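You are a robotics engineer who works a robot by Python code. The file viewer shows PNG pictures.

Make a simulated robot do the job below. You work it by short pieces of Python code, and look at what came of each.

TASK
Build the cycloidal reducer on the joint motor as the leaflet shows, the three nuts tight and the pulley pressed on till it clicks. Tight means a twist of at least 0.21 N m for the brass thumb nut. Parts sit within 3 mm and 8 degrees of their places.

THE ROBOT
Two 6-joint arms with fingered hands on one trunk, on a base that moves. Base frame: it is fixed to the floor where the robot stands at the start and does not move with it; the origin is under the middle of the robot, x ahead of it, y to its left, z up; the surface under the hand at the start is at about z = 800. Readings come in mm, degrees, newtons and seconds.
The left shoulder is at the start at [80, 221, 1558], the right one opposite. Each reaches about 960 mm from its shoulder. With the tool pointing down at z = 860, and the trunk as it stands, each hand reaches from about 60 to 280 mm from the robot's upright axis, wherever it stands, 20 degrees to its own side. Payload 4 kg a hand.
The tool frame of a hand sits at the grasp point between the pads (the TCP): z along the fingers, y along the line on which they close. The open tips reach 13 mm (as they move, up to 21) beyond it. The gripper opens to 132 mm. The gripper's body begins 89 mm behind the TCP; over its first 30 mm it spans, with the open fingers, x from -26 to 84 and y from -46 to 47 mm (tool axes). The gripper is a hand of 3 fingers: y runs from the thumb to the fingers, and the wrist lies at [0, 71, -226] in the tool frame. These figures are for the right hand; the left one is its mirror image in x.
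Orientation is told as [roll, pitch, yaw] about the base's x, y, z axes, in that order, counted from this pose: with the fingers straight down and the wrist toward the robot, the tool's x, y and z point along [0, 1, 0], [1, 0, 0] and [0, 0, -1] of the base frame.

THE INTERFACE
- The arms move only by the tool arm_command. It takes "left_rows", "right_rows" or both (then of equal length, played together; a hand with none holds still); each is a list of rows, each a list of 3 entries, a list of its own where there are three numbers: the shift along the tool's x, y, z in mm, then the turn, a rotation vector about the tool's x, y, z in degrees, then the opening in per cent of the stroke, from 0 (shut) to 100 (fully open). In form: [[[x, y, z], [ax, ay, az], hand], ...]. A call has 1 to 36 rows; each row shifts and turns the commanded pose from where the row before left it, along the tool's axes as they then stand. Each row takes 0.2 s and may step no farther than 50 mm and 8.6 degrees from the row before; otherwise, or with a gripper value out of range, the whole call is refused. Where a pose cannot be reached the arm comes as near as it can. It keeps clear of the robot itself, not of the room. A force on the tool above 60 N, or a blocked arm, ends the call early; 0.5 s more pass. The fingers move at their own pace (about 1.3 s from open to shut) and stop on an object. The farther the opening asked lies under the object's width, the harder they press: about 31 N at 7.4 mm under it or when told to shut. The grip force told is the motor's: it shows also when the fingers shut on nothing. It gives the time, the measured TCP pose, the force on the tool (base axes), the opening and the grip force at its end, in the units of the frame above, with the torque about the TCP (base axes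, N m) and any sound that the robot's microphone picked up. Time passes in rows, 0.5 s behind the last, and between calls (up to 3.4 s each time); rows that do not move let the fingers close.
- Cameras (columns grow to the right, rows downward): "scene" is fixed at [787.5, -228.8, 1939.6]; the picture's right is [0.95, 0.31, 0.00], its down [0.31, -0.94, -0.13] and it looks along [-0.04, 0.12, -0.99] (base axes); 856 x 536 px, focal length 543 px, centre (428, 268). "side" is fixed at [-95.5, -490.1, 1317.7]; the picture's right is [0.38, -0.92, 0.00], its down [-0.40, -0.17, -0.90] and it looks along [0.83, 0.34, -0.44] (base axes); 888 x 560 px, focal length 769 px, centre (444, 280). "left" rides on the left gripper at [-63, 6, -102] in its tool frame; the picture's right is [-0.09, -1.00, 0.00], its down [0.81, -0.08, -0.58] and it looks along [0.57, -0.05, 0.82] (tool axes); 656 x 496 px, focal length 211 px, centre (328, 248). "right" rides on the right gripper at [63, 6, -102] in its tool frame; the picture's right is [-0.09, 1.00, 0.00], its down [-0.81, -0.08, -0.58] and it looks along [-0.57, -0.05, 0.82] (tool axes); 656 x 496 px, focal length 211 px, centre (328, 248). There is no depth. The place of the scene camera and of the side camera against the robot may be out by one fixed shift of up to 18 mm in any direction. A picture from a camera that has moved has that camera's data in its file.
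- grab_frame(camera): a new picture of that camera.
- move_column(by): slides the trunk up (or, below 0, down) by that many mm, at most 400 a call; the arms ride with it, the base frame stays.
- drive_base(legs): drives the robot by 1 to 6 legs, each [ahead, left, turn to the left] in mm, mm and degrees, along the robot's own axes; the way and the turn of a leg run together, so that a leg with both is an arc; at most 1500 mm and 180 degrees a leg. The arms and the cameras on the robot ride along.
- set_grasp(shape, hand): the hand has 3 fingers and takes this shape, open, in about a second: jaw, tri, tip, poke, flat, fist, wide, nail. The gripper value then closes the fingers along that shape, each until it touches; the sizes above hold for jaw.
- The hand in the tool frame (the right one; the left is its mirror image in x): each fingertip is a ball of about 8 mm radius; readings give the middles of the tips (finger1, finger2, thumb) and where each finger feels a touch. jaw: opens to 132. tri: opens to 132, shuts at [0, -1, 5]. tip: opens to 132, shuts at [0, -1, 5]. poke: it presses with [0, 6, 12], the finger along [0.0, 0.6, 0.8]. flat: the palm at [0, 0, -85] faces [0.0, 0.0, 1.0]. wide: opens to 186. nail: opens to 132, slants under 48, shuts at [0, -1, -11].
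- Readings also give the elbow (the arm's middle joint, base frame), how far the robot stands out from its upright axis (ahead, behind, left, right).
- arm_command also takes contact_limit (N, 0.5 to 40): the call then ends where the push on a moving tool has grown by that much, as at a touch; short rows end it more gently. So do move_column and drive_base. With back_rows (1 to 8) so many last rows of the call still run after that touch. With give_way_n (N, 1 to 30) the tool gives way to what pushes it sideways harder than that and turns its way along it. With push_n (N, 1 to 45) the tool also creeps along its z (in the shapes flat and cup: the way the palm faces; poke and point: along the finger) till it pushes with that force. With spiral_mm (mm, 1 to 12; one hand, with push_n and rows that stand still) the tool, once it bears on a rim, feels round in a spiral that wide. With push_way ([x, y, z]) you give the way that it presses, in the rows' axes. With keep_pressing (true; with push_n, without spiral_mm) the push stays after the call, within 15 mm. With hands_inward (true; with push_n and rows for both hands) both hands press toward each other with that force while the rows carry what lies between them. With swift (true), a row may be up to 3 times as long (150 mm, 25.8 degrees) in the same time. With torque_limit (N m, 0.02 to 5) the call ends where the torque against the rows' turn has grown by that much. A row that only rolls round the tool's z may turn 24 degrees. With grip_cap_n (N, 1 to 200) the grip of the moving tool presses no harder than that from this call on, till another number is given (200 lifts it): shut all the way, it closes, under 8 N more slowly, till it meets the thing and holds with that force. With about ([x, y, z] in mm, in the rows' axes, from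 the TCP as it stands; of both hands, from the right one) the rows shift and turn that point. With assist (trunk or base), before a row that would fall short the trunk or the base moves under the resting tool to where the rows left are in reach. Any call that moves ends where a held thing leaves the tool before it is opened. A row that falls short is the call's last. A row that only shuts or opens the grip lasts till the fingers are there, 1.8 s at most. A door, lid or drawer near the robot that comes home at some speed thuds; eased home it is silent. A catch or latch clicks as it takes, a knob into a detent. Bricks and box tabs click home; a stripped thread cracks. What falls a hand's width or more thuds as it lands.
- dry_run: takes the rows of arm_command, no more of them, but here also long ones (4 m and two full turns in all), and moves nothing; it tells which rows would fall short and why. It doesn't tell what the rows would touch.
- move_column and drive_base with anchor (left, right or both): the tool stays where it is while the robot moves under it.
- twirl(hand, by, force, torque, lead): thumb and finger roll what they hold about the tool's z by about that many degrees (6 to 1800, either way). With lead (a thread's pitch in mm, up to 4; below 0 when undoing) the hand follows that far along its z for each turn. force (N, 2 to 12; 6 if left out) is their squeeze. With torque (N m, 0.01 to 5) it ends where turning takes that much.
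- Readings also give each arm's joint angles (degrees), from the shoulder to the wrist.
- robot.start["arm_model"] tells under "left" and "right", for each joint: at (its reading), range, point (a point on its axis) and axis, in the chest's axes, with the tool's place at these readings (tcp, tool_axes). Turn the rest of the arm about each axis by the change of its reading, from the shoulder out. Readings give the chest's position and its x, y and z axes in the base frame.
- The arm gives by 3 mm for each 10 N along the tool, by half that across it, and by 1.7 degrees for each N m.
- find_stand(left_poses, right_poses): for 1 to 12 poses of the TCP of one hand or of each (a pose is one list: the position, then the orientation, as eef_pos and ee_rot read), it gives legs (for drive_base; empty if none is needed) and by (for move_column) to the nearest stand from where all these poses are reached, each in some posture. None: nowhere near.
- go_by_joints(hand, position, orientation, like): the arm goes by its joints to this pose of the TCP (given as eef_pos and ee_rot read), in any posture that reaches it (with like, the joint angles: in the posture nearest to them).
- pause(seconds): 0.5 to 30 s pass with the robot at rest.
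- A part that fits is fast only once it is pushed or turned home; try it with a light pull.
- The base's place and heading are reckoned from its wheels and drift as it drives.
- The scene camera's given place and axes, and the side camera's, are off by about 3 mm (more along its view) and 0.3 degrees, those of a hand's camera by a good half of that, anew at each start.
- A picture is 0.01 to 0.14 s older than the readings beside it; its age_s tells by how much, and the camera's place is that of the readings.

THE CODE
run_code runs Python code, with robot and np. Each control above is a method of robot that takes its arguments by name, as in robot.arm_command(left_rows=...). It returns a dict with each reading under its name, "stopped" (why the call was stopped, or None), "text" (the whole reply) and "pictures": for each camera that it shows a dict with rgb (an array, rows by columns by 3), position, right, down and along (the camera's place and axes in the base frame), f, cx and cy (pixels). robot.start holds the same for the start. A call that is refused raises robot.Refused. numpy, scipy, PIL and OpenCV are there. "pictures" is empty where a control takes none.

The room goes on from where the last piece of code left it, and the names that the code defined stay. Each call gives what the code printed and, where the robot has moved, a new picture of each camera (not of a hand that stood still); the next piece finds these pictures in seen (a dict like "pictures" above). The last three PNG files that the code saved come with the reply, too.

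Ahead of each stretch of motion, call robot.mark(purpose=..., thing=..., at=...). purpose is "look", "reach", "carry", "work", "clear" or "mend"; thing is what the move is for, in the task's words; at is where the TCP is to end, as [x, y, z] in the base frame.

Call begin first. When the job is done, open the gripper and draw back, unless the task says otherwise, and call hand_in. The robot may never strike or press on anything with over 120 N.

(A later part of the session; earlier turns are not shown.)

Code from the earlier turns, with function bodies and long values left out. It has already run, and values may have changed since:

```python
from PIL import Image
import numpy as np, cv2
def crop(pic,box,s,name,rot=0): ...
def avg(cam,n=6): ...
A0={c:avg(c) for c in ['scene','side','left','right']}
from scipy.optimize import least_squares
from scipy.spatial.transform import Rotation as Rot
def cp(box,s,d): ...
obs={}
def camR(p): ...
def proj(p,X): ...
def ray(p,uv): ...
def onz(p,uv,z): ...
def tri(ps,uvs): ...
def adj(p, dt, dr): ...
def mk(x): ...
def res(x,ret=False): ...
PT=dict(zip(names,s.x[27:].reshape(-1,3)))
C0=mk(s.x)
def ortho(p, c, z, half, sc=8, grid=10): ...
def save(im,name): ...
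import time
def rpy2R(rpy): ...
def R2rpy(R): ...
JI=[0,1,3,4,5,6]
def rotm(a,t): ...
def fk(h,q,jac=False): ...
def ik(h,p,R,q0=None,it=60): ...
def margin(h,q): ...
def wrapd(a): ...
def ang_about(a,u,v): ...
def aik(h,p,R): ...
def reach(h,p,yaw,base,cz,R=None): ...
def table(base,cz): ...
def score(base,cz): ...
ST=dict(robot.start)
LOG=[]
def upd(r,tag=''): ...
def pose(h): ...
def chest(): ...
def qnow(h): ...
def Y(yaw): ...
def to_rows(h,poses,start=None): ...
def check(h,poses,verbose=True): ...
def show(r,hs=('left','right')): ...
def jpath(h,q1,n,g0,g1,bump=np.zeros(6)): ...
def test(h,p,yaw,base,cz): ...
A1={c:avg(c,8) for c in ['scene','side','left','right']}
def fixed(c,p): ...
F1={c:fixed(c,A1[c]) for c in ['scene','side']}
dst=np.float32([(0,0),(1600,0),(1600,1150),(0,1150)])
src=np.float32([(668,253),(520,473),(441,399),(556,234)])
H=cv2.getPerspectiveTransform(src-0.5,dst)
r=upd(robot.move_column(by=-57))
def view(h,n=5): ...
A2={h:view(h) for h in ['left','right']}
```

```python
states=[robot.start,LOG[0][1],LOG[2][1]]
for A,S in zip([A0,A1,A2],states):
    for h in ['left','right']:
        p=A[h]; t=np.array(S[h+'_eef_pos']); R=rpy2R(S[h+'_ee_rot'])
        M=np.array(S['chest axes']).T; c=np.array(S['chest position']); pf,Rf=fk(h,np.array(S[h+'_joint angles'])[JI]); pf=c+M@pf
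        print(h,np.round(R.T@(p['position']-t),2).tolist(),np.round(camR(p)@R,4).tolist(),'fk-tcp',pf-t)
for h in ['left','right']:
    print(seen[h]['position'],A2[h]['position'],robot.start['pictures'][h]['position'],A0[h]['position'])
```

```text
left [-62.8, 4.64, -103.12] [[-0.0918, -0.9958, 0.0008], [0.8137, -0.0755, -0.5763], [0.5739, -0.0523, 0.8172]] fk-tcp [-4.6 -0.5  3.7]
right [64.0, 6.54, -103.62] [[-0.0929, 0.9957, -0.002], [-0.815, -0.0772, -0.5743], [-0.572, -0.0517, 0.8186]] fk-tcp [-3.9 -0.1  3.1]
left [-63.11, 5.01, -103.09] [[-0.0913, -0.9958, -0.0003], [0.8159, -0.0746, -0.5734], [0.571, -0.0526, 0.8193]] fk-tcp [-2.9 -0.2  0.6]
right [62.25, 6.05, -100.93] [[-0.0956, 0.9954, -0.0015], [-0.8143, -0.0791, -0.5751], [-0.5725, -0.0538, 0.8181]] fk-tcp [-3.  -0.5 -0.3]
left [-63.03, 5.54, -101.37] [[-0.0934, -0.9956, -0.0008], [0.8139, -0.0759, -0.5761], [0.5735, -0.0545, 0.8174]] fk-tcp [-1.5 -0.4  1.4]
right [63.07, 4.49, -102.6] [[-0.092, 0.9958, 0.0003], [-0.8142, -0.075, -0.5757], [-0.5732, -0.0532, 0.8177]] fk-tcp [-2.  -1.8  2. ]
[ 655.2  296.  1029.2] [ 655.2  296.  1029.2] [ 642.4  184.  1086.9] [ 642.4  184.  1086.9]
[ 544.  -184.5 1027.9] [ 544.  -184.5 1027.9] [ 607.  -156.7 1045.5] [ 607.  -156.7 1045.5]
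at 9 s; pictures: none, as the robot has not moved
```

```python
from scipy.ndimage import map_coordinates, gaussian_filter
def samp(p,uv):
    if '_f' not in p or p.get('_id')!=id(p['rgb']): p['_f']=p['rgb'].astype(float); p['_id']=id(p['rgb'])
    sh=uv.shape[:-1]; c=[uv[...,1].ravel()-0.5,uv[...,0].ravel()-0.5]
    if '_s' not in p or p.get('_sid')!=id(p['rgb']):
        from scipy.ndimage import spline_filter
        p['_s']=[spline_filter(p['_f'][...,k],3) for k in range(3)]; p['_sid']=id(p['rgb'])
    return np.stack([map_coordinates(p['_s'][k],c,order=3,prefilter=False,mode='nearest') for k in range(3)],-1).reshape(*sh,3)
def edges(p,uv,nrm,w):
    t=np.arange(-w-0.5,w+0.51,0.1); S=samp(p,uv[:,None,:]+nrm[:,None,:]*t[None,:,None])
    G=np.linalg.norm(S[:,10:]-S[:,:-10],axis=-1); tt=t[5:-5]
    Gw=G*np.exp(-0.5*(tt/(1.2*w))**2)
    i=Gw.argmax(1); ok=(i>0)&(i<len(tt)-1)
    return tt[i],G[np.arange(len(i)),i]*ok
def circ(c,r,n=60,a0=0,a1=360):
    a=np.radians(np.linspace(a0,a1,n,endpoint=(a1-a0)<360)); return np.asarray(c,float)+np.stack([r*np.cos(a),r*np.sin(a),0*a],-1)
def fitcirc(p,c,rs,ws=(2.0,1.3,0.9,0.9),arc=(0,360),fixr=False):
    c=np.array(c,float); rs=list(np.atleast_1d(rs).astype(float))
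    for w in ws:
        Aa=[];b=[];W=[]
        for k,r in enumerate(rs):
            X=circ(c,r,60,*arc); uv=proj(p,X); X2=circ(c,r,60,arc[0]+0.1,arc[1]+0.1); tg_=proj(p,X2)-uv
            n=np.stack([tg_[:,1],-tg_[:,0]],-1); n/=np.linalg.norm(n,axis=1)[:,None]
            d,g=edges(p,uv,n,w)
            J=np.zeros((60,2+len(rs)))
            J[:,0]=((proj(p,X+[.1,0,0])-uv)*n).sum(1)*10; J[:,1]=((proj(p,X+[0,.1,0])-uv)*n).sum(1)*10
            J[:,2+k]=((proj(p,circ(c,r+.1,60,*arc))-uv)*n).sum(1)*10
            Aa.append(J);b.append(d);W.append(np.minimum(g/30,1))
        Aa=np.vstack(Aa);b=np.concatenate(b);W=np.concatenate(W); x=np.zeros(Aa.shape[1])
        if fixr: Aa[:,2:]=0
        for it in range(8):
            e=b-Aa@x; ww=W/(1+(e/(0.25*w if it>1 else w))**2)
            x=np.linalg.solve(Aa.T@(Aa*ww[:,None])+0.05*np.eye(len(x)),Aa.T@(ww*b))
        c[:2]+=x[:2]; rs=[r+d for r,d in zip(rs,x[2:])]
    return c,rs,np.sqrt((ww*e**2).sum()/ww.sum())
def patch(p,c,rs,half=14,size=260,txt='',c0=None,extra=None):
    s_=size/(2*half); im=ortho(p,c,c[2],half,s_,0)
    for r in rs:
        for X in circ(c,r,24):
            cv2.circle(im,(int(round((c[1]-X[1]+half)*s_-.5)),int(round((c[0]-X[0]+half)*s_-.5))),1,(255,0,255),-1)
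    if extra is not None:
        for X in extra: cv2.circle(im,(int(round((c[1]-X[1]+half)*s_-.5)),int(round((c[0]-X[0]+half)*s_-.5))),1,(0,255,0),-1)
    cv2.putText(im,txt,(3,14),0,0.5,(0,255,255),1); return cv2.resize(im,(size,size))
def montage(ims,name,nc=6):
    ims=list(ims)
    while len(ims)%nc: ims.append(np.zeros_like(ims[0]))
    save(np.vstack([np.hstack(ims[i:i+nc]) for i in range(0,len(ims),nc)]),name)
man={}
man['L2']=cp((220,120),5.5,dict(R1=(633,280),R2=(820,334),nA=(1415,167),nB=(1300,460),R3=(1271,686),R5=(976,960),nC=(866,1086),brg=(491,554),k2=(511,1216),h1=(610,1033),h3=(288,1209),cov=(335,1063)))
man['R2']=cp((40,60),4,dict(R7=(1219,509),R8=(272,394),R9=(131,552),oc=(329,151),q0=(935,978),q1=(933,1069),q2=(842,1121),q6=(499,878),q5=(484,980),pul=(1084,1110),R6=(1020,1207),cov=(1342,1198),h3=(1182,1209),h1=(1427,1257),h2=(1424,1118)))
man['L0']=obs['left']; man['R0']=obs['right']; man['scene']=obs['scene']; man['side']=obs['side']
PIC={'L2':A2['left'],'R2':A2['right'],'L0':C0['left'],'R0':C0['right'],'scene':C0['scene'],'side':C0['side']}
RAD={'R':[4.4,7.9],'n':[3.8,14],'brg':[15,21],'oc':[16],'bc':[16],'pul':[22],'bd':[16.3],'q':[3.6]}
def rad(n): return RAD.get(n,RAD.get(n[0]) if n[0] in 'Rnq' else None)
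ims=[]; auto={k:{} for k in man}
for k in ['L2','R2','L0','R0']:
    for n,uv in man[k].items():
        if rad(n) is None: continue
        c0=onz(PIC[k],uv,PT[n][2]); c,rs,e=fitcirc(PIC[k],c0,rad(n))
        auto[k][n]=tuple(proj(PIC[k],c))
        print(k,n,c,np.round(rs,2).tolist(),'%.2f'%e,'shift',(c-c0)[:2],'map',(c-PT[n])[:2])
        ims.append(patch(PIC[k],c,rs,max(rs)*1.5,220,k+' '+n))
montage(ims,'a.png',7)
```

```text
L2 R1 [702.3 275.7 840. ] [4.95, 7.37] 0.14 shift [ 0.3 -0.2] map [-4.8  2.5]
L2 R2 [725.3 298.  840.1] [4.82, 7.37] 0.11 shift [ 0.8 -0.2] map [-4.9  2.6]
L2 nA [752.3 392.  826.6] [4.18, 14.6] 0.12 shift [ 0.2 -0.2] map [-6.3  1.8]
L2 nB [795.4 366.5 826.3] [4.07, 14.55] 0.11 shift [ 0.  -0.1] map [-5.8  2.9]
L2 R3 [833.  347.7 840.2] [4.18, 7.8] 0.16 shift [0.8 0. ] map [-6.7  3.5]
L2 R5 [879.5 271.2 840.1] [4.21, 6.94] 0.15 shift [ 0.9 -0.2] map [-5.8  3.7]
L2 nC [928.7 226.4 826.5] [3.7, 14.6] 0.15 shift [0.4 0.1] map [-5.8  4.3]
L2 brg [740.3 222.5 821.7] [16.47, 21.81] 0.12 shift [ 1.1 -1.1] map [-4.4  2.4]
R2 R7 [ 593.3 -139.   840. ] [4.46, 7.5] 0.07 shift [0.3 0.2] map [-0.2  4. ]
R2 R8 [ 670.5 -324.9  840. ] [3.94, 7.83] 0.14 shift [0.  0.2] map [-0.1  6.4]
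R2 R9 [ 727.6 -354.5  840.1] [3.85, 7.88] 0.18 shift [0.3 0.2] map [-0.8  7.4]
R2 oc [ 624.5 -326.9  822. ] [16.02] 0.07 shift [0.6 0.6] map [0.5 5.7]
R2 q0 [ 708.6 -151.2  895.6] [3.81] 0.15 shift [ 1.4 -0.4] map [-1.1  4.2]
R2 q1 [ 741.1 -138.2  895.7] [2.13] 0.10 shift [ 0. -0.] map [-3.9  4.5]
R2 q2 [ 778.2 -150.8  895.7] [3.88] 0.12 shift [2.1 0.6] map [-1.7  5.1]
R2 q6 [ 723.1 -244.3  895.7] [3.15] 0.17 shift [ 0.3 -0.5] map [-2.6  4.4]
R2 q5 [ 760.3 -244.5  895.6] [3.03] 0.18 shift [-0.5 -1. ] map [-2.7  4.8]
R2 pul [848.4 -44.7 825. ] [21.66] 0.12 shift [6.3 3.2] map [-2.3  4.6]
R2 R6 [899.6 -48.2 840. ] [7.72, 7.82] 0.14 shift [-0.7  0.5] map [-7.3  2.4]
L0 nA [758.5 390.1 826.6] [3.87, 14.85] 0.11 shift [-0.3 -0.1] map [-0.1 -0. ]
L0 nC [934.1 222.3 826.5] [4.06, 14.73] 0.15 shift [-0.4  0.1] map [-0.3  0.2]
L0 R1 [706.8 273.5 840. ] [4.65, 7.34] 0.12 shift [-0.1  0.4] map [-0.3  0.4]
L0 R2 [730.4 295.8 840.1] [4.68, 7.51] 0.11 shift [0.1 0.5] map [0.2 0.4]
L0 R5 [884.9 268.  840.1] [4.1, 7.84] 0.16 shift [-0.3  0.5] map [-0.4  0.5]
L0 R4 [891.9 357.3 839.9] [3.55, 7.62] 0.16 shift [0.5 1.1] map [0.2 0.3]
R0 q0 [ 709.9 -155.4  895.6] [3.44] 0.21 shift [ 0.2 -0.1] map [ 0.2 -0.1]
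R0 q1 [ 745.2 -142.7  895.7] [3.32] 0.18 shift [0.2 0. ] map [0.2 0.1]
R0 q2 [ 780.4 -155.7  895.7] [3.39] 0.19 shift [0.6 0.2] map [0.6 0.2]
R0 q3 [ 799.2 -188.7  895.7] [3.28] 0.20 shift [ 0.3 -0. ] map [ 0.3 -0. ]
R0 q4 [ 792.6 -226.3  895.6] [3.83] 0.13 shift [ 0.2 -0.7] map [ 0.1 -0.7]
R0 q5 [ 763.2 -250.5  895.6] [3.88] 0.13 shift [ 0.2 -1. ] map [ 0.3 -1.2]
R0 q8 [ 690.9 -188.5  895.5] [3.67] 0.17 shift [ 0.2 -0.5] map [ 0.2 -0.6]
R0 R7 [ 593.4 -143.3  840. ] [4.53, 7.47] 0.08 shift [-0.1 -0.3] map [-0.1 -0.3]
R0 R8 [ 670.8 -331.5  840. ] [3.75, 7.83] 0.16 shift [ 0.3 -0.4] map [ 0.2 -0.1]
R0 R9 [ 728.1 -361.5  840.1] [3.47, 7.78] 0.16 shift [-0.1  0.2] map [-0.3  0.4]
R0 bc [ 541.2 -331.1  822.1] [16.02] 0.06 shift [-0.4 -1.4] map [-0.4 -1. ]
R0 oc [ 623.8 -333.3  822. ] [16.35] 0.06 shift [-0.1 -0.8] map [-0.1 -0.7]
R0 bd [ 556.7 -434.8  821.9] [15.66] 0.05 shift [ 0. -1.] map [ 0.1 -1.2]
at 9 s; pictures: a.png
```

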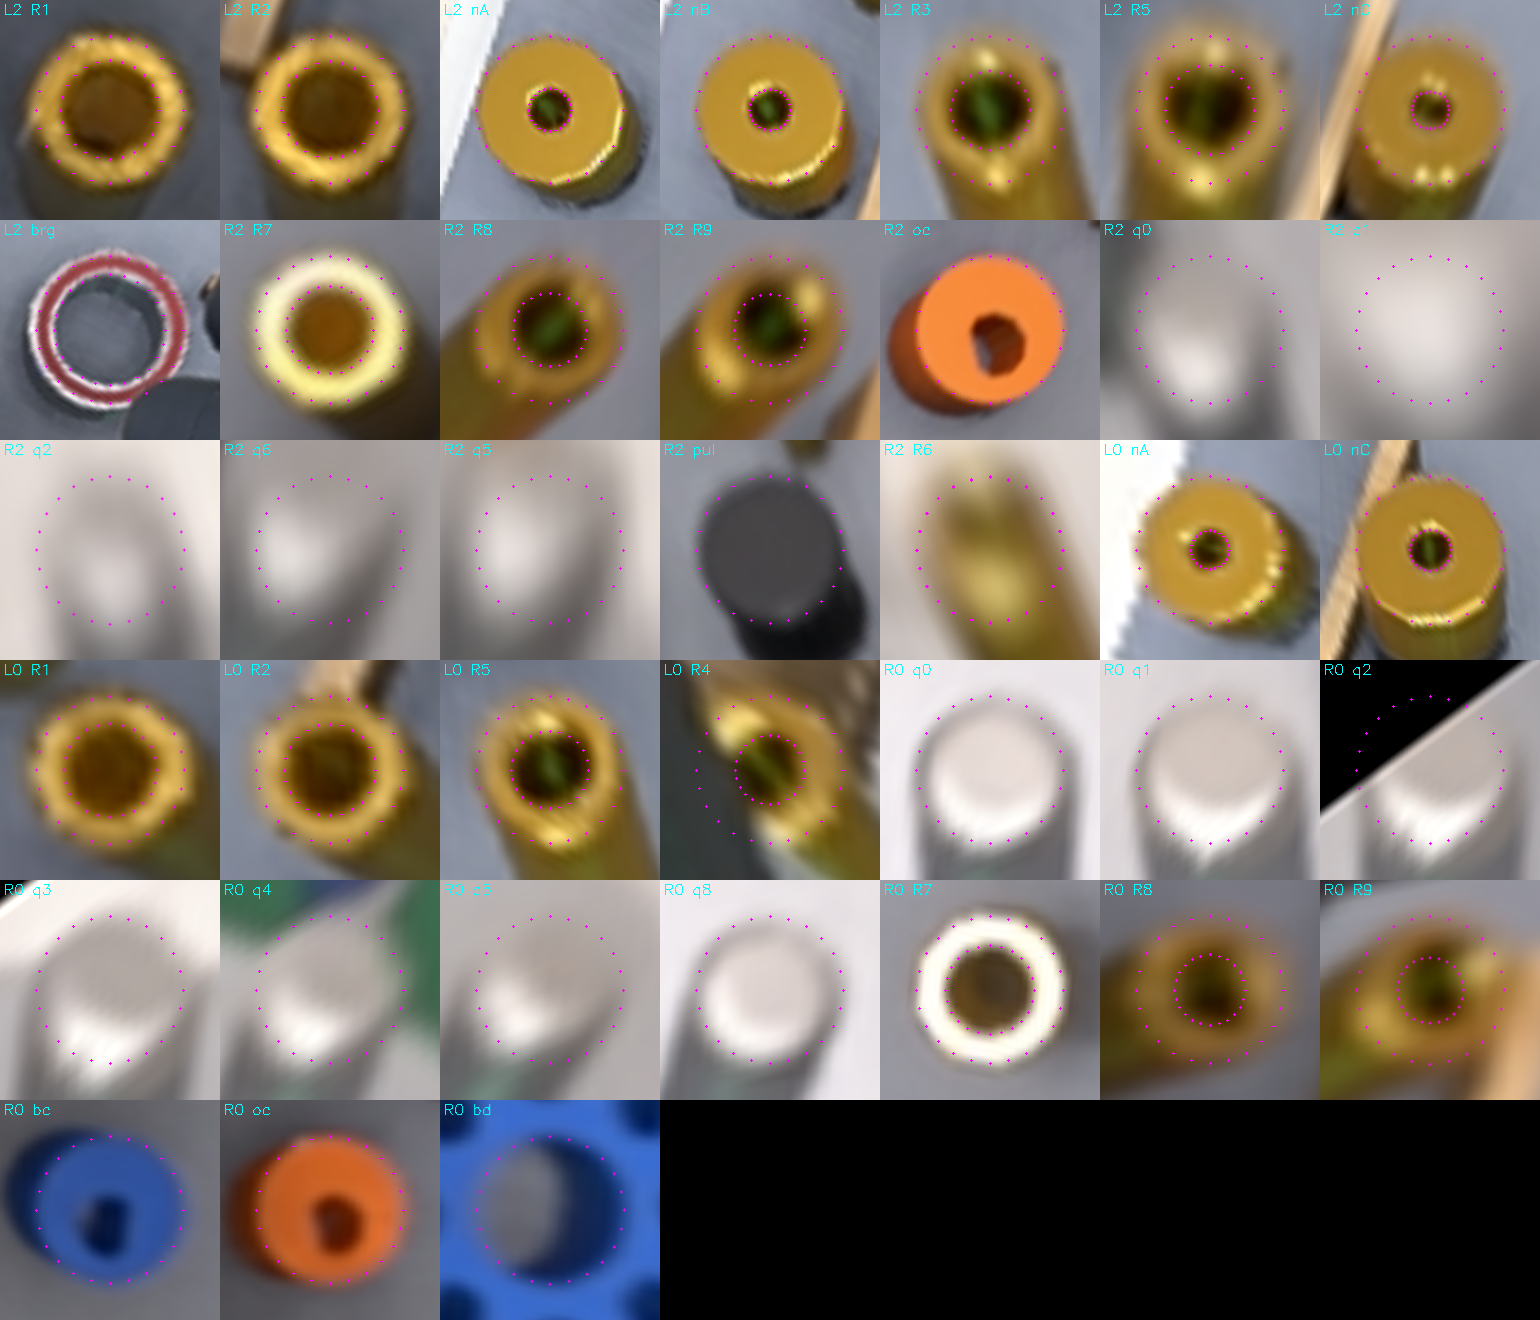

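```python
for k in ['scene','side']:
    for n,uv in man[k].items():
        if n in ('oc','bc','bd','pul','nA','nB','nC','brg'):
            P_=F1[k]; c0=onz(P_,uv,PT[n][2]); c,rs,e=fitcirc(P_,c0,{'brg':[16.4,21.8],'n':[14.6]}.get(n if n=='brg' else n[0],rad(n)),ws=(1.2,0.9,0.8)); auto[k][n]=tuple(proj(P_,c))
def merge(k,bad=()):
    o={}
    for n,uv in man[k].items():
        if n in bad: continue
        o[n]=(auto[k][n],0.25) if n in auto[k] else (uv,0.4)
    return o
V=[]
def addview(name,pic,kind,o): V.append(dict(name=name,pic=pic,kind=kind,obs=o,dx=np.zeros(6)))
addview('scene',A0['scene'],'fixed',merge('scene',['s0','s1','s2','od']))
addview('side',A0['side'],'fixed',merge('side',['s2','k1','sh','od']))
addview('L0',A0['left'],'old',merge('L0',['R4']))
addview('R0',A0['right'],'old',merge('R0',['s0','sh','od','q2']))
addview('L2',A2['left'],'new',merge('L2'))
addview('R2',A2['right'],'new',merge('R2',['q0','q1','q2','q5','q6','R6']))
MAP={n:PT[n]+np.array([-3,4,0]) for n in PT}
HE={'left':np.zeros(6),'right':np.zeros(6)}; GL=dict(odo=np.zeros(3),sh=np.zeros(3),ring=np.array([744.,-194,895.6,55,130]))
for v in V: v['hand']={'L':'left','R':'right'}.get(v['name'][0])
def camof(pic,kind,hand,he,dx,odo,sh):
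    Rc=camR(pic); t=np.array(pic['position'],float)
    if hand: t=t+Rc.T@he[hand][:3]; Rc=Rot.from_rotvec(np.radians(he[hand][3:])).as_matrix()@Rc
    if kind=='fixed': t=t+sh
    t=t+dx[:3]; Rc=Rc@Rot.from_rotvec(np.radians(dx[3:])).as_matrix().T
    if kind!='new':
        Rz=rotm(np.array([0,0,1.]),np.radians(odo[2])); o=np.array([300,0,0.]); t=o+Rz@(t-o)+[odo[0],odo[1],0]; Rc=Rc@Rz.T
    return t,Rc
def mkcam(pic,t,Rc):
    q=dict(pic); q['position']=t; q['right'],q['down'],q['along']=Rc; return q
def vcam(v): return mkcam(v['pic'],*camof(v['pic'],v['kind'],v['hand'],HE,v['dx'],GL['odo'],GL['sh']))
def hcam(p,dx=np.zeros(6)): return mkcam(p,*camof(p,'new',p['hand'],HE,dx,GL['odo'],GL['sh']))
SIGP=[0.4,0.06]
GROUPS=[['R%d'%i for i in range(1,10)],['p%d'%i for i in range(1,7)],['nA','nB','nC'],['bc','oc','bd']]
def pin(i,g=None):
    g=GL['ring'] if g is None else g; a=np.radians(g[4]-40*i); return np.array([g[0]+g[3]*np.cos(a),g[1]+g[3]*np.sin(a),g[2]])
EXTRA=[]
def BA(verbose=True):
    cnt={}
    for v in V:
        for n in v['obs']: cnt[n]=cnt.get(n,0)+1
    nm=sorted(n for n in cnt if cnt[n]>=2 and n in MAP); ix={n:i for i,n in enumerate(nm)}
    pre=[]
    for v in V:
        ns=[n for n in v['obs'] if n in ix]
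        pre.append((np.array([ix[n] for n in ns],int),np.array([v['obs'][n][0] for n in ns]).reshape(-1,2),np.array([v['obs'][n][1] for n in ns]),ns,camR(v['pic'])))
    x0=np.r_[HE['left'],HE['right'],GL['odo'],GL['sh'],GL['ring'],np.concatenate([v['dx'] for v in V]),np.array([MAP[n] for n in nm]).ravel()]
    nv=len(V); o=23+6*nv
    def f(x,ret=False):
        he={'left':x[:6],'right':x[6:12]}; X=x[o:].reshape(-1,3); r=[]; lab=[]
        for k,v in enumerate(V):
            dx=x[23+6*k:29+6*k]; t,Rc=camof(v['pic'],v['kind'],v['hand'],he,dx,x[12:15],x[15:18]); idx,uv,sg,ns,_=pre[k]
            c=(X[idx]-t)@Rc.T; p=v['pic']; e=p['f']*c[:,:2]/c[:,2:]+[p['cx'],p['cy']]-uv
            z=e/sg[:,None]; z=z/(1+(z**2).sum(1,keepdims=True)/6)**0.25
            r.append(z.ravel()); lab.append((v['name'],ns,e))
            sp=(3,0.3) if v['kind']=='fixed' else SIGP
            r.append(np.r_[dx[:3]/sp[0],dx[3:]/sp[1]])
        for h in he: r.append(np.r_[he[h][:3]/1.2,he[h][3:]/0.17])
        r.append(x[12:15]/[10,10,1]); r.append(x[15:18]/10)
        for g in GROUPS:
            z=X[[ix[n] for n in g if n in ix],2]; r.append((z-z.mean())/0.1)
        for i in range(9):
            if 'q%d'%i in ix: r.append((X[ix['q%d'%i]]-pin(i,x[18:23]))/0.05)
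        for fn in EXTRA: r.append(fn(X,ix,x))
        return lab if ret else np.concatenate(r)
    from scipy.sparse import lil_matrix
    s=least_squares(f,x0,x_scale=1.0,method='lm',xtol=1e-7,ftol=1e-7); x=s.x
    HE['left'],HE['right']=x[:6],x[6:12]; GL['odo'],GL['sh'],GL['ring']=x[12:15],x[15:18],x[18:23]
    for k,v in enumerate(V): v['dx']=x[23+6*k:29+6*k]
    for n in nm: MAP[n]=x[o:].reshape(-1,3)[ix[n]]
    if verbose:
        print('HE',{h:np.round(HE[h],2).tolist() for h in HE},{k:np.round(a,2).tolist() for k,a in GL.items()})
        for v,(nme,ns,e) in zip(V,f(x,True)):
            print(nme,np.round(v['dx'],2).tolist(),'rms %.2f'%np.sqrt((e**2).mean()),[(n,np.round(d,1).tolist()) for n,d in zip(ns,e) if np.linalg.norm(d)>0.8])
t0=time.time(); BA(); print(time.time()-t0)
for n in sorted(MAP): print(n,MAP[n],end='; ')
```

```text
HE {'left': [0.74, -0.04, 0.29, 0.01, -0.17, -0.11], 'right': [-0.46, -0.59, -0.97, 0.17, 0.0, 0.12]} {'odo': [-0.69, 0.7, 0.35], 'sh': [2.98, 4.19, -12.95], 'ring': [744.39, -193.03, 896.02, 54.94, 129.9]}
scene [-0.55, 2.14, -1.35, -0.23, -0.05, -0.36] rms 0.23 [('q1', [0.4, -0.7])]
side [0.82, -1.76, 0.18, -0.08, 0.1, 0.09] rms 0.35 [('nA', [-0.3, 1.2]), ('nB', [1.6, -0.5]), ('q8', [-0.0, -0.8])]
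L0 [0.02, -0.02, -0.14, -0.01, 0.01, 0.02] rms 0.07 []
R0 [-0.03, 0.01, -0.3, -0.03, -0.01, -0.02] rms 0.23 []
L2 [0.08, 0.07, 0.12, 0.0, -0.02, -0.02] rms 0.13 []
R2 [-0.08, -0.07, 0.35, -0.02, -0.01, 0.03] rms 0.12 []
7.066047191619873
R1 [703.3 276.9 839.8]; R2 [726.5 299.3 839.8]; R3 [834.9 349.1 839.8]; R4 [886.9 362.8 839.8]; R5 [881.2 272.4 839.8]; R6 [905.3 -44.9 839.8]; R7 [ 593.4 -139.6  839.8]; R8 [ 671.8 -326.7  839.8]; R9 [ 729.5 -356.6  839.8]; bc [ 542.6 -327.4  821.6]; bd [ 559.  -429.8  821.7]; brg [741.1 224.  821.8]; car [961.1 294.3 861.8]; cov [855.6  99.  819.8]; h1 [880.8 173.5 820.8]; h2 [778.6  83.7 823.7]; h3 [907.9  39.8 817.5]; k1 [808.5 152.7 839.2]; k2 [926.3 113.2 832.6]; k3 [832.7  30.5 835.2]; nA [753.9 393.6 826.1]; nB [796.7 367.9 826.1]; nC [930.7 227.1 826.1]; oc [ 625.2 -328.7  821.6]; od [ 702.9 -473.8  827.2]; p1 [709.5 204.1 817.1]; p2 [756.8 188.4 817.1]; p3 [693.5 157.1 817.1]; p4 [740.7 141.3 817.1]; p5 [677.6 109.2 817.1]; p6 [725.1  93.6 817.1]; pul [849.2 -44.8 826.1]; q0 [ 709.2 -150.9  896. ]; q1 [ 744.5 -138.1  896. ]; q2 [ 779.8 -151.   896. ]; q3 [ 798.5 -183.6  896. ]; q4 [ 791.9 -220.6  896. ]; q5 [ 763.1 -244.7  896. ]; q6 [ 725.5 -244.6  896. ]; q7 [ 696.8 -220.4  896. ]; q8 [ 690.3 -183.4  896. ]; s0 [ 684.1 -142.2  907.6]; s2 [ 728.3 -271.3  910.7]; sh [ 742.3 -195.1  889.2];
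at 9 s; pictures: none, as the robot has not moved
```

```python
PAIRS={'left':[],'right':[]}
for A,S in zip([A0,A1,A2],states):
    for h in PAIRS:
        p=A[h]; t=np.array(S[h+'_eef_pos']); R=rpy2R(S[h+'_ee_rot']); PAIRS[h].append((R.T@(p['position']-t),camR(p)@R))
MIR=np.diag([-1.,1,1])
def mount(h):
    ts=[a for a,b in PAIRS['right']]+[MIR@a for a,b in PAIRS['left']]
    Rs=[b for a,b in PAIRS['right']]+[MIR@b@MIR for a,b in PAIRS['left']]
    t=np.mean(ts,0); u,_,vt=np.linalg.svd(np.mean(Rs,0)); R=u@vt
    return (t,R) if h=='right' else (MIR@t,MIR@R@MIR)
def tcp_of(p):
    t,Rm=mount(p['hand']); R=camR(p).T@Rm; return p['position']-R@t,R
def est(h):
    p=robot.grab_frame(camera=h)['pictures'][h]; p['hand']=h; return tcp_of(p)
def note_pair(h):
    p=robot.grab_frame(camera=h)['pictures'][h]; t,R=pose(h); PAIRS[h].append((R.T@(p['position']-t),camR(p)@R))
def view(h,n=4):
    p=avg(h,n); p['hand']=h; p['tcp']=tcp_of(p); p['tips']=np.array(ST[h+'_fingertips']); return p
GR={'left':30,'right':30}
from scipy.spatial.transform import Slerp
def plan(h,wps,R1=None,g=None,vmax=220,acc=450,fillet=25,rot_win=(0.1,0.9),g_win=(0,0.7),start=None,n=None,vend=None):
    p0,Ra=start if start is not None else est(h); R1=Ra if R1 is None else R1; g0=GR[h]; g=g0 if g is None else g
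    pts=[p0]+[np.array(w,float) for w in wps]; D=[pts[0]]
    for i in range(1,len(pts)-1):
        a,b,c=pts[i-1],pts[i],pts[i+1]; la,lc=np.linalg.norm(b-a),np.linalg.norm(c-b)
        fl=fillet[i-1] if np.ndim(fillet) else fillet
        da=min(fl,la*(1 if i==1 else .5)); dc=min(max(fl,1e-3)*1.5,lc*(1 if i==len(pts)-2 else .5)); dc=min(dc,fl) if i==len(pts)-2 else dc
        A_=b+(a-b)/la*da; C_=b+(c-b)/lc*dc
        D+=[(1-u)**2*A_+2*u*(1-u)*b+u*u*C_ for u in np.linspace(0,1,12)]
    D.append(pts[-1]); D=np.array(D); L=np.r_[0,np.cumsum(np.linalg.norm(np.diff(D,axis=0),axis=1)+1e-9)]
    rv=Rot.from_matrix(Ra.T@R1).as_rotvec(); ang=np.degrees(np.linalg.norm(rv))
    if n is None:
        T=max(1.6*L[-1]/vmax,np.sqrt(5.8*L[-1]/acc),ang/(rot_win[1]-rot_win[0])/24,0.2); n=int(min(36,np.ceil(T/0.2)))
    out=[]
    for i in range(1,n+1):
        u=i/n; s=u*u*(3-2*u); p=np.array([np.interp(s*L[-1],L,D[:,k]) for k in range(3)])
        w=np.clip((u-rot_win[0])/(rot_win[1]-rot_win[0]),0,1); w=0.5*w+0.5*w*w*(3-2*w)
        gg=g0+(g-g0)*np.clip((u-g_win[0])/(g_win[1]-g_win[0]),0,1)
        out.append((p,Ra@Rot.from_rotvec(rv*w).as_matrix(),gg))
    return out,(p0,Ra)
def run(h,pl,quiet=False,dry=True,**kw):
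    ps,st=pl; rows=to_rows(h,ps,st)
    if dry:
        t=robot.dry_run(**{h+'_rows':rows})['text']
        if 'short' in t: check(h,ps); raise Exception(t)
    r=upd(robot.arm_command(**{h+'_rows':rows},**kw)); GR[h]=ps[-1][2]; note_pair(h); rep(h,r,ps[-1][:2]); return r
BASEKEYS=set(LOG[0][1].keys())|{'pictures'}
def rep(h,r,aim=None):
    p,R=est(h)
    s='t %.1f %s est %s rpy %s'%(r['time_s'],h,np.round(p,2).tolist(),np.round(R2rpy(R),2).tolist())
    if aim is not None: s+=' err %s'%np.round(p-aim[0],2).tolist()
    s+=' F %s T %s gap %s grip %s tips %s'%tuple(np.array(r[h+k]).tolist() for k in ['_ft_force','_wrist_torque','_finger_gap','_gripper_force','_fingertips'])
    if r.get('stopped'): s+=' STOP '+str(r['stopped'])
    ex={k:v for k,v in r.items() if k not in BASEKEYS}
    print(s,ex if ex else '')
print(mount('right')[0],est('right')[0],est('left')[0])
def at_roller(c,yaw,z,off=(0,2.0)):
    R=Y(yaw); p=np.array([c[0],c[1],z],float)-R@np.array([off[0],off[1],0]); return p,R
p,R=at_roller(MAP['R7'],125,837.5)
robot.mark(purpose='reach',thing='brass roller',at=p.tolist())
r=run('right',plan('right',[p+[0,0,35],p],R,g=24))
P3=view('right'); crop(P3,(230,150,430,320),7,'a.png')
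```

```text
[  63.     5.4 -102.5] [ 598.9 -152.8  925.5] [709.7 264.  926.7]
t 10.8 right est [592.86, -139.64, 837.44] rpy [0.03, 0.08, 124.97] err [-1.64, 1.56, -0.06] F [0.8, -0.1, 0.5] T [0.01, 0.0, -0.01] gap 31.4 grip 0.3 tips [[12.1, 23.0, 7.1], [-12.0, 24.3, 6.4], [0.1, -25.0, 4.3]]
at 11 s; pictures: scene, right, side, a.png
```

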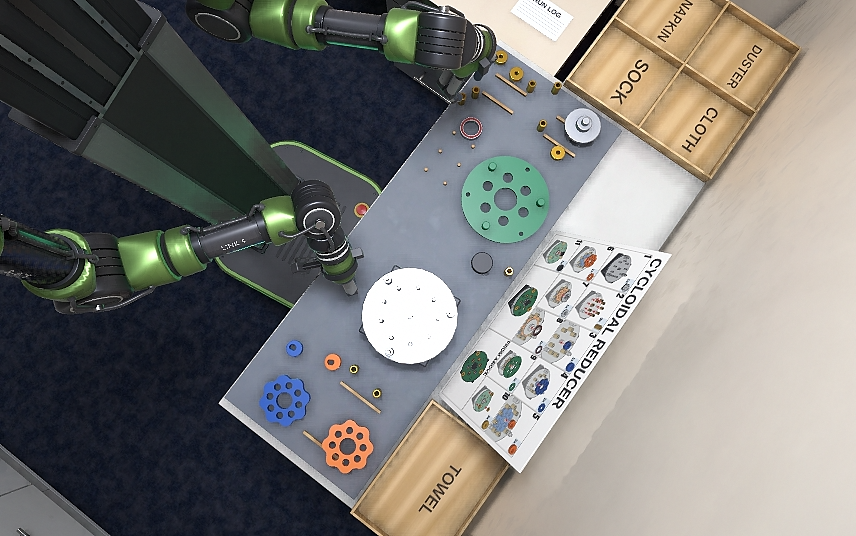

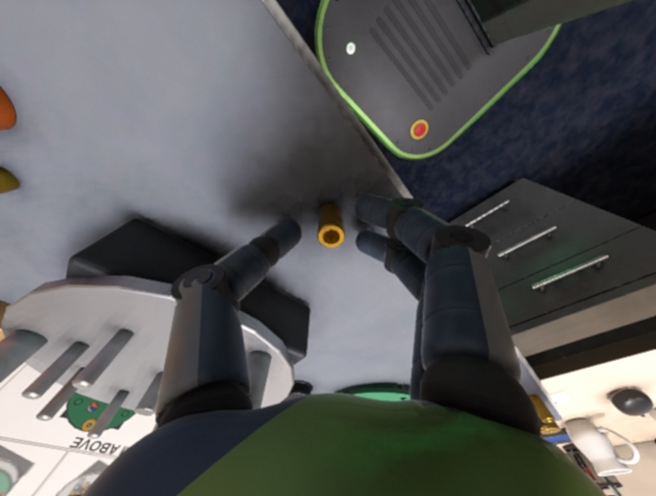

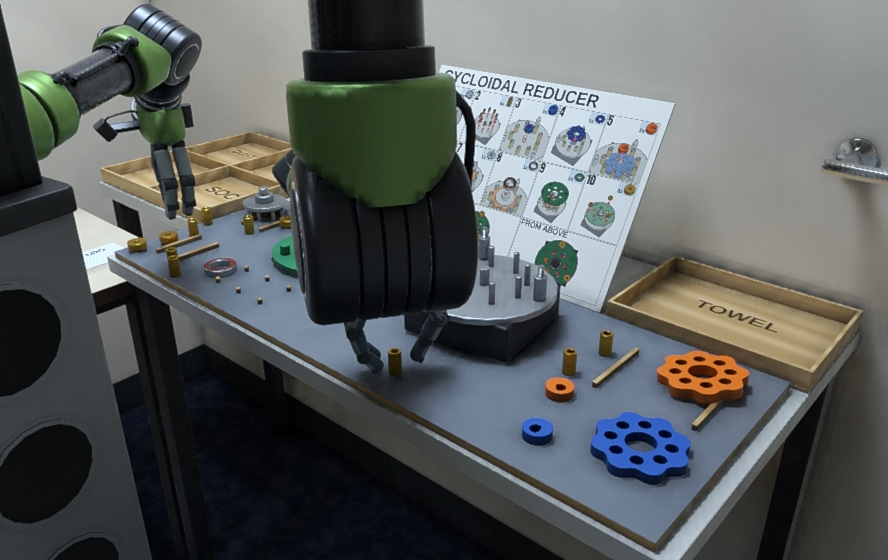

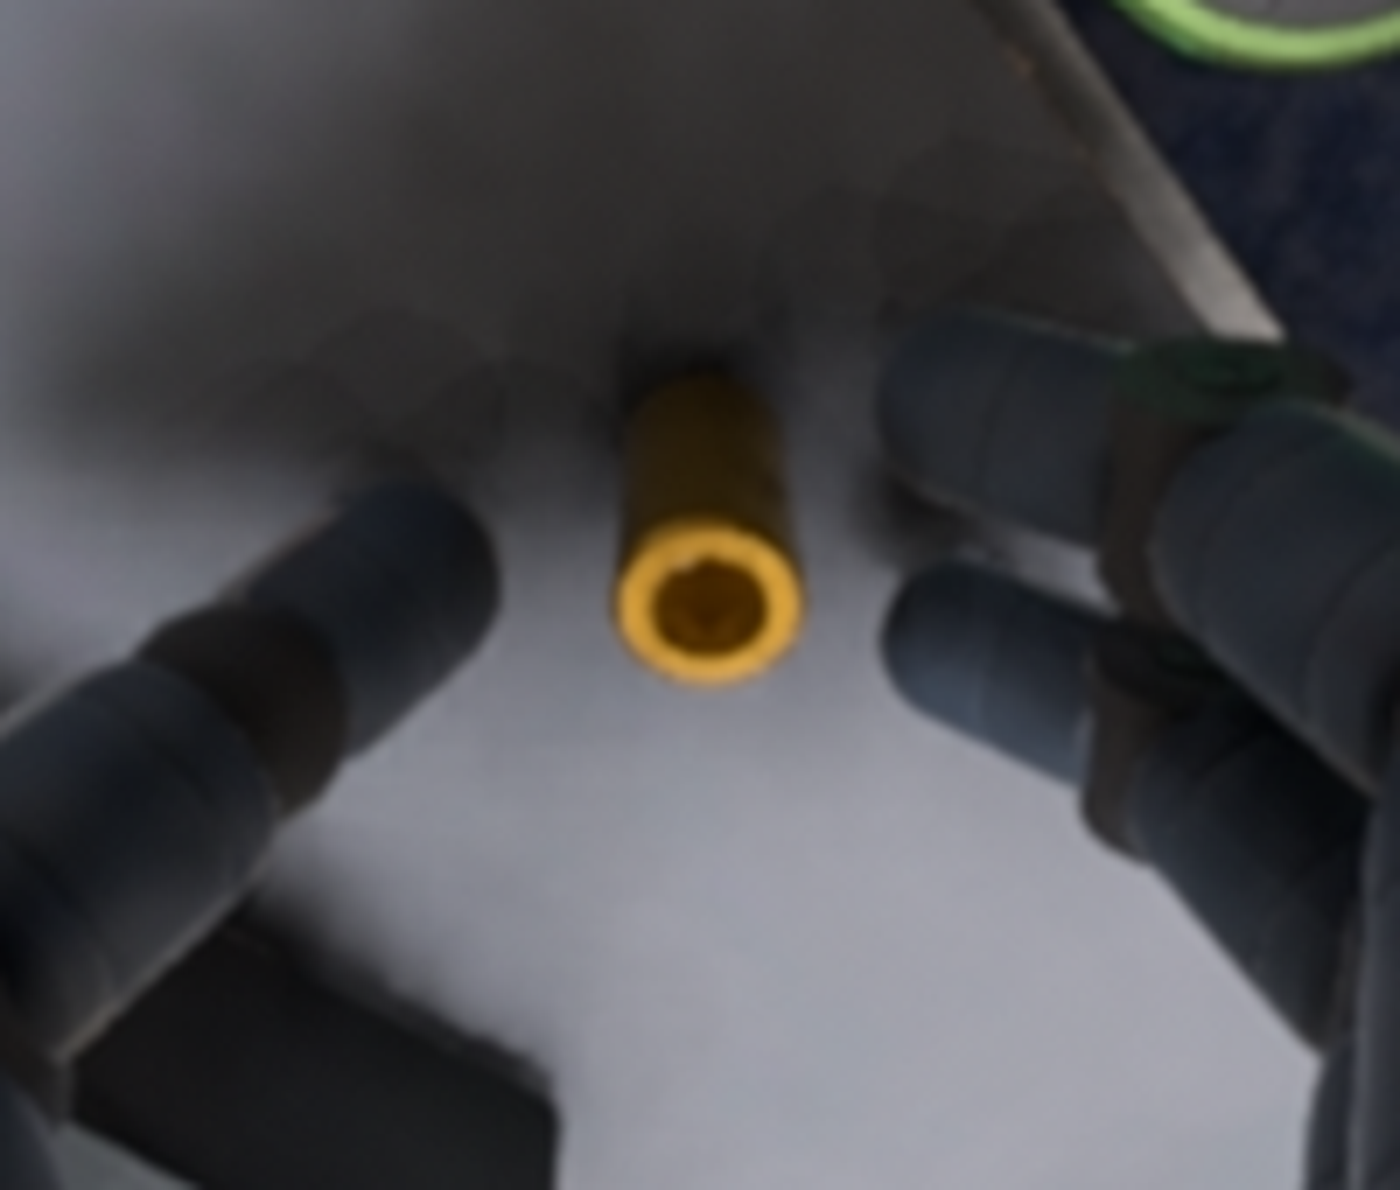

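```python
def intool(p,X):
    t,R=p['tcp']; return (np.asarray(X)-t)@R
c3=hcam(P3)
c,rs,e=fitcirc(c3,MAP['R7'],[4.6,7.6]); print(c,rs,e,'vs map',c-MAP['R7'],'in tool',intool(P3,c), 'reading',ST['right_eef_pos'])
def overlay(cam,box,s,curves,name,cols=None):
    im=Image.fromarray(cam['rgb']).crop(box); im=np.array(im.resize((int(im.width*s),int(im.height*s)),Image.BICUBIC))
    g=OV_G[0]; im=(255*(im/255.)**g).astype(np.uint8)
    for k,X in enumerate(curves):
        for uv in proj(cam,X).reshape(-1,2):
            cv2.circle(im,(int((uv[0]-box[0])*s),int((uv[1]-box[1])*s)),1,(255,0,255) if cols is None else cols[k],-1)
    if name: save(im,name)
    return im
OV_G=[0.7]
def ball(cam,X,r=8,n=40):
    d=X-cam['position']; d/=np.linalg.norm(d); a=np.cross(d,[1,0,0]); a/=np.linalg.norm(a); b=np.cross(d,a); t=np.linspace(0,2*np.pi,n)[:,None]
    return X+r*(np.cos(t)*a+np.sin(t)*b)
def tipsw(p): t,R=p['tcp']; return t+p['tips']@R.T
overlay(c3,(270,180,400,280),10,[ball(c3,X) for X in tipsw(P3)]+[circ(c,7.6,40),circ(c-[0,0,30],7.9,40)],'a.png')
crop(seen['side'],(340,320,460,400),10,'b.png')
```

```text
[ 591.6 -139.   839.8] [np.float64(4.6780520203690115), np.float64(7.194822803461159)] 0.085121883566491 vs map [-1.7  0.6  0. ] in tool [ 0.6  1.3 -2.3] reading [593.4, -140.9, 837.6]
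at 11 s; pictures: a.png, b.png
```

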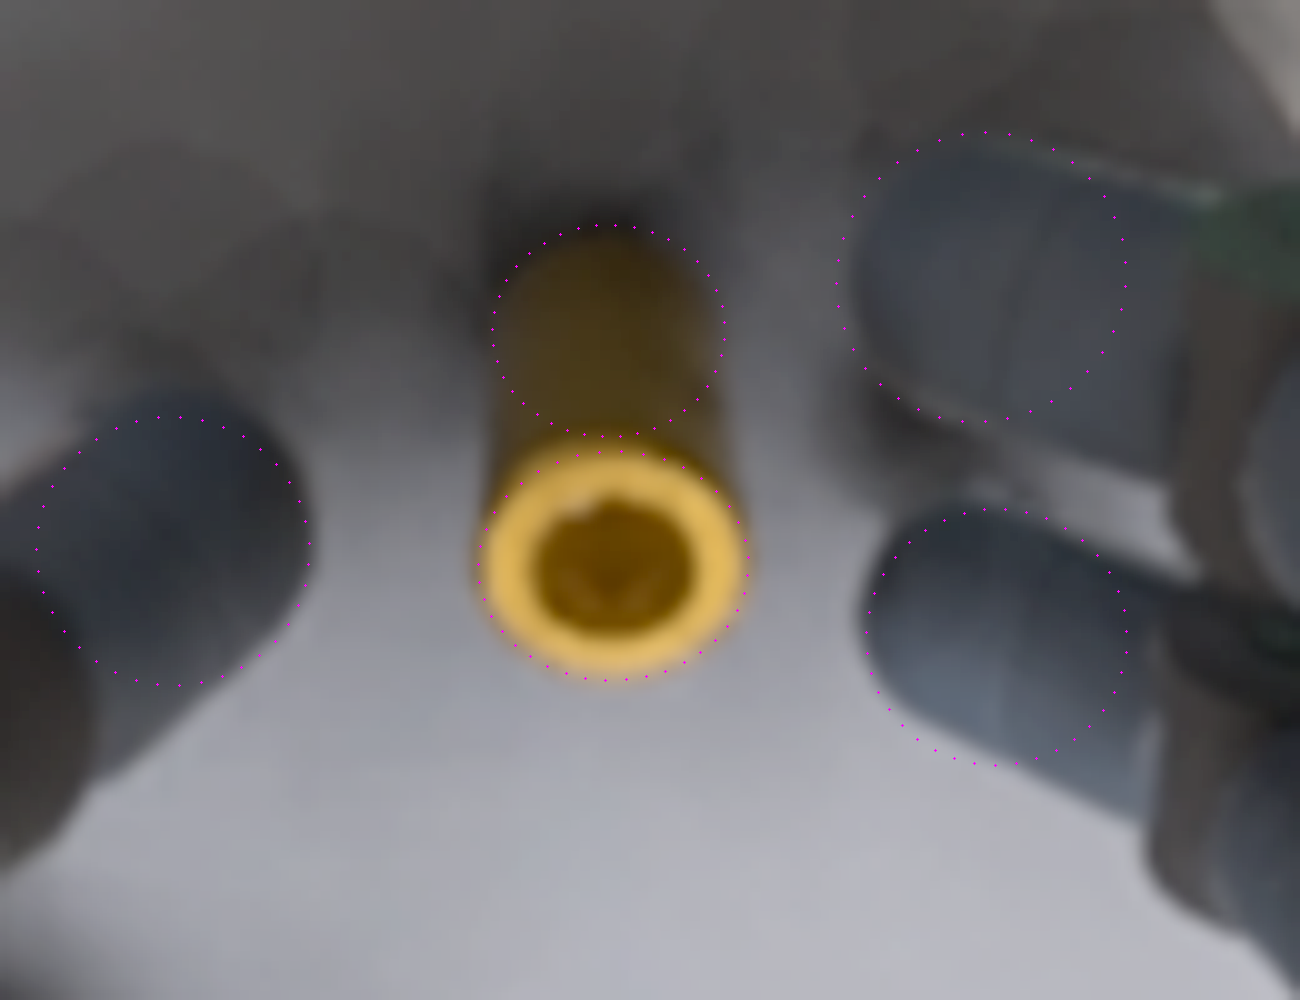

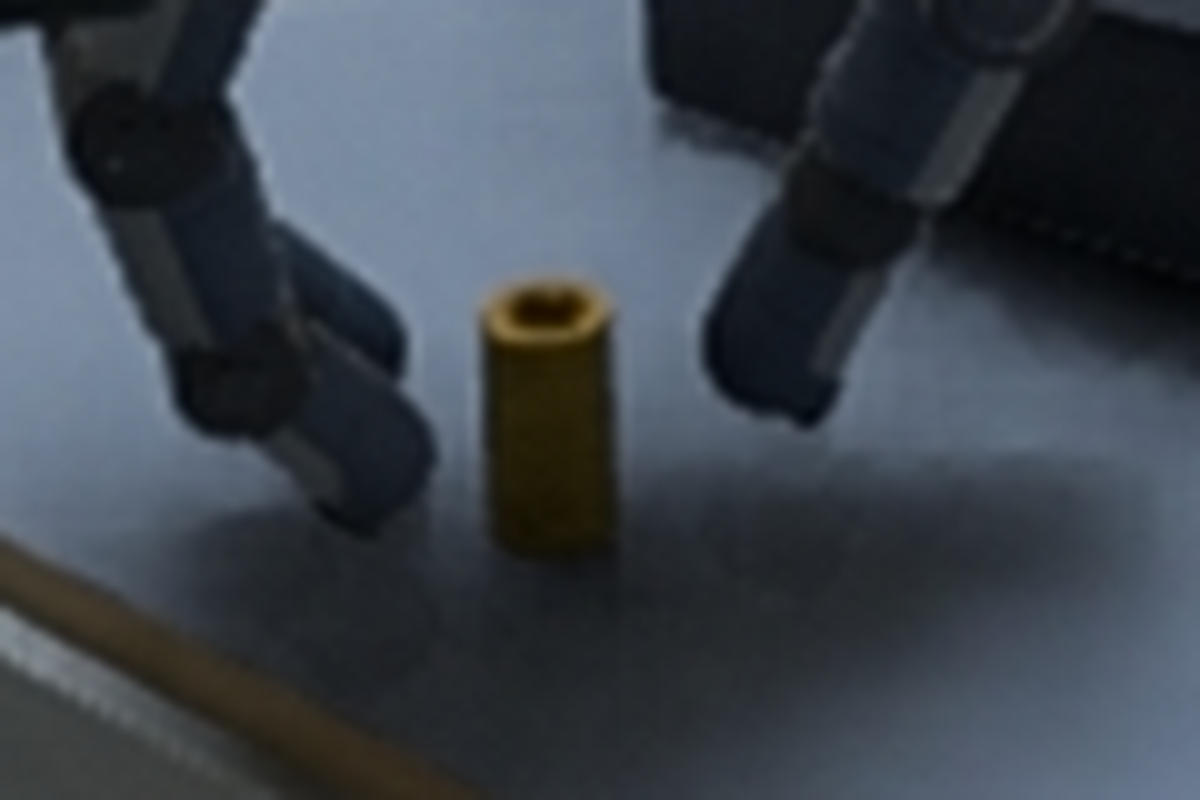

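```python
SIGP[:]=[0.6,0.08]
def meas(h,pic=None):
    # mean of the two noisy readings
    if pic is None: pic=robot.grab_frame(camera=h)['pictures'][h]; pic['hand']=h
    p1,R1=tcp_of(pic); p2,R2=pose(h)
    return (p1+p2)/2,R1@Rot.from_rotvec(Rot.from_matrix(R1.T@R2).as_rotvec()/2).as_matrix()
def setcam(p,t,R):
    tm,Rm=mount(p['hand']); q=mkcam(p,t+R@tm,Rm@R.T); q['tcp']=(t,R); return q
def view(h,n=4):
    p=avg(h,n); p['hand']=h; p['tips']=np.array(ST[h+'_fingertips']); p['cmd']=CMD[h]; return setcam(p,*meas(h,p))
R=Y(125); CMD={'right':(np.r_[(MAP['R7']-R@np.array([0.6,1.3,0]))[:2],837.5],R),'left':(np.array([709.9,264.1,927.0]),Y(235))}
_plan=plan
def plan(h,wps,R1=None,**kw):
    kw.setdefault('start',CMD[h]); return _plan(h,wps,R1,**kw)
def rep(h,r,aim=None):
    p,R=meas(h)
    s='t %.1f %s meas %s rpy %s'%(r['time_s'],h,np.round(p,1).tolist(),np.round(R2rpy(R),1).tolist())
    if aim is not None: s+=' meas-aim %s'%np.round(p-aim[0],1).tolist()
    s+=' F %s T %s gap %s grip %s tips %s'%tuple(np.array(r[h+k]).tolist() for k in ['_ft_force','_wrist_torque','_finger_gap','_gripper_force','_fingertips'])
    if r.get('stopped'): s+=' STOP '+str(r['stopped'])
    ex={k:v for k,v in r.items() if k not in BASEKEYS}
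    print(s,ex if ex else '')
def run(h,pl,dry=True,**kw):
    ps,st=pl; rows=to_rows(h,ps,st)
    if dry:
        t=robot.dry_run(**{h+'_rows':rows})['text']
        if 'short' in t: check(h,ps); raise Exception(t)
    r=upd(robot.arm_command(**{h+'_rows':rows},**kw)); GR[h]=ps[-1][2]; note_pair(h); rep(h,r,ps[-1][:2])
    CMD[h]=ps[-1][:2]
    if r.get('stopped') or 'push_n' in kw or 'give_way_n' in kw: CMD[h]=(meas(h)[0],ps[-1][1])
    return r
def steps(h,lst):
    # lst: (position or None, R or None, opening)
    p,R=CMD[h]; out=[]
    for a,b,g in lst:
        p=p if a is None else np.array(a,float); R=R if b is None else b; out.append((p,R,g))
    return out,CMD[h]
p,R=at_roller(MAP['R7'],125,837.5)
r=run('right',steps('right',[(p,None,18),(None,None,0),(None,None,0)]),grip_cap_n=6)
print(r['text'])
P4=view('right'); c4=hcam(P4)
c,rs,e=fitcirc(c4,P4['tcp'][0]+P4['tcp'][1]@np.array([0,2,-2.3]),[4.6,7.3]); print(rs,e,'in tool',intool(P4,c))
overlay(c4,(270,180,400,280),10,[ball(c4,X) for X in tipsw(P4)]+[circ(c,7.3,40),circ(c-[0,0,30],7.9,40)],'a.png')
crop(avg('side',3),(340,320,460,400),10,'b.png')
```

```text
t 13.1 right meas [594.0, -141.9, 837.8] rpy [0.0, -0.0, 125.0] meas-aim [-0.5, -0.6, 0.3] F [-1.0, 0.3, 0.0] T [-0.03, -0.01, 0.0] gap 6.6 grip 4.4 tips [[11.4, 9.3, 5.5], [-12.5, 10.2, 4.6], [0.6, -13.4, 3.8]] {'left_mean force': [0.04, -0.24, 0.17], 'right_mean force': [0.35, -0.16, -0.14], 'right_touch': [[7.0, 6.5, 5.2], [-5.9, 6.8, 5.5], [0.7, -6.7, 3.7]]}
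time_s: 13.1
left_eef_pos: [709.6, 264.1, 927.3]
left_ee_rot: [-0.1, -0.2, -125.1]
left_ft_force: [0.1, -0.2, -0.8]
left_mean force: [0.04, -0.24, 0.17]
left_wrist_torque: [-0.02, -0.04, 0.01]
left_finger_gap: 39.2
left_gripper_force: 0.0
left_shape: jaw
left_fingertips: [[-12.3, 28.7, 5.0], [11.8, 28.6, 4.4], [-0.4, -28.4, 4.5]]
left_joint angles: [14.5, -19.2, 0.0, 118.5, -31.0, -73.8, -127.7]
left_elbow: [326.1, 179.9, 1135.0]
right_eef_pos: [594.2, -141.9, 838.2]
right_ee_rot: [0.0, 0.0, 124.9]
right_ft_force: [-1.0, 0.3, 0.0]
right_mean force: [0.35, -0.16, -0.14]
right_wrist_torque: [-0.03, -0.01, 0.0]
right_finger_gap: 6.6
right_gripper_force: 4.4
right_shape: jaw
right_fingertips: [[11.4, 9.3, 5.5], [-12.5, 10.2, 4.6], [0.6, -13.4, 3.8]]
right_touch: [[7.0, 6.5, 5.2], [-5.9, 6.8, 5.5], [0.7, -6.7, 3.7]]
right_joint angles: [-47.5, -16.0, 0.0, 101.0, -40.0, -87.8, -84.9]
right_elbow: [281.9, -291.6, 1130.0]
right joints allow a turn about the tool's z of: [50.0, -70.0]
trunk travel left (down, up): [-754.0, 86.0]
robot x, y, heading: [295.1, -17.3, -10.1]
stands out: [399.0, 290.0, 415.0, 342.0]
chest position: [299.6, -18.3, 1502.5]
chest axes: [[0.9849, -0.1732, -0.0008], [0.1732, 0.9849, -0.0003], [0.0008, 0.0001, 1.0]]
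[np.float64(4.806090345746962), np.float64(7.386159930334807)] 0.07731877734330939 in tool [ 1.2  1.8 -2.3]
at 13 s; pictures: scene, right, side, a.png, b.png
```

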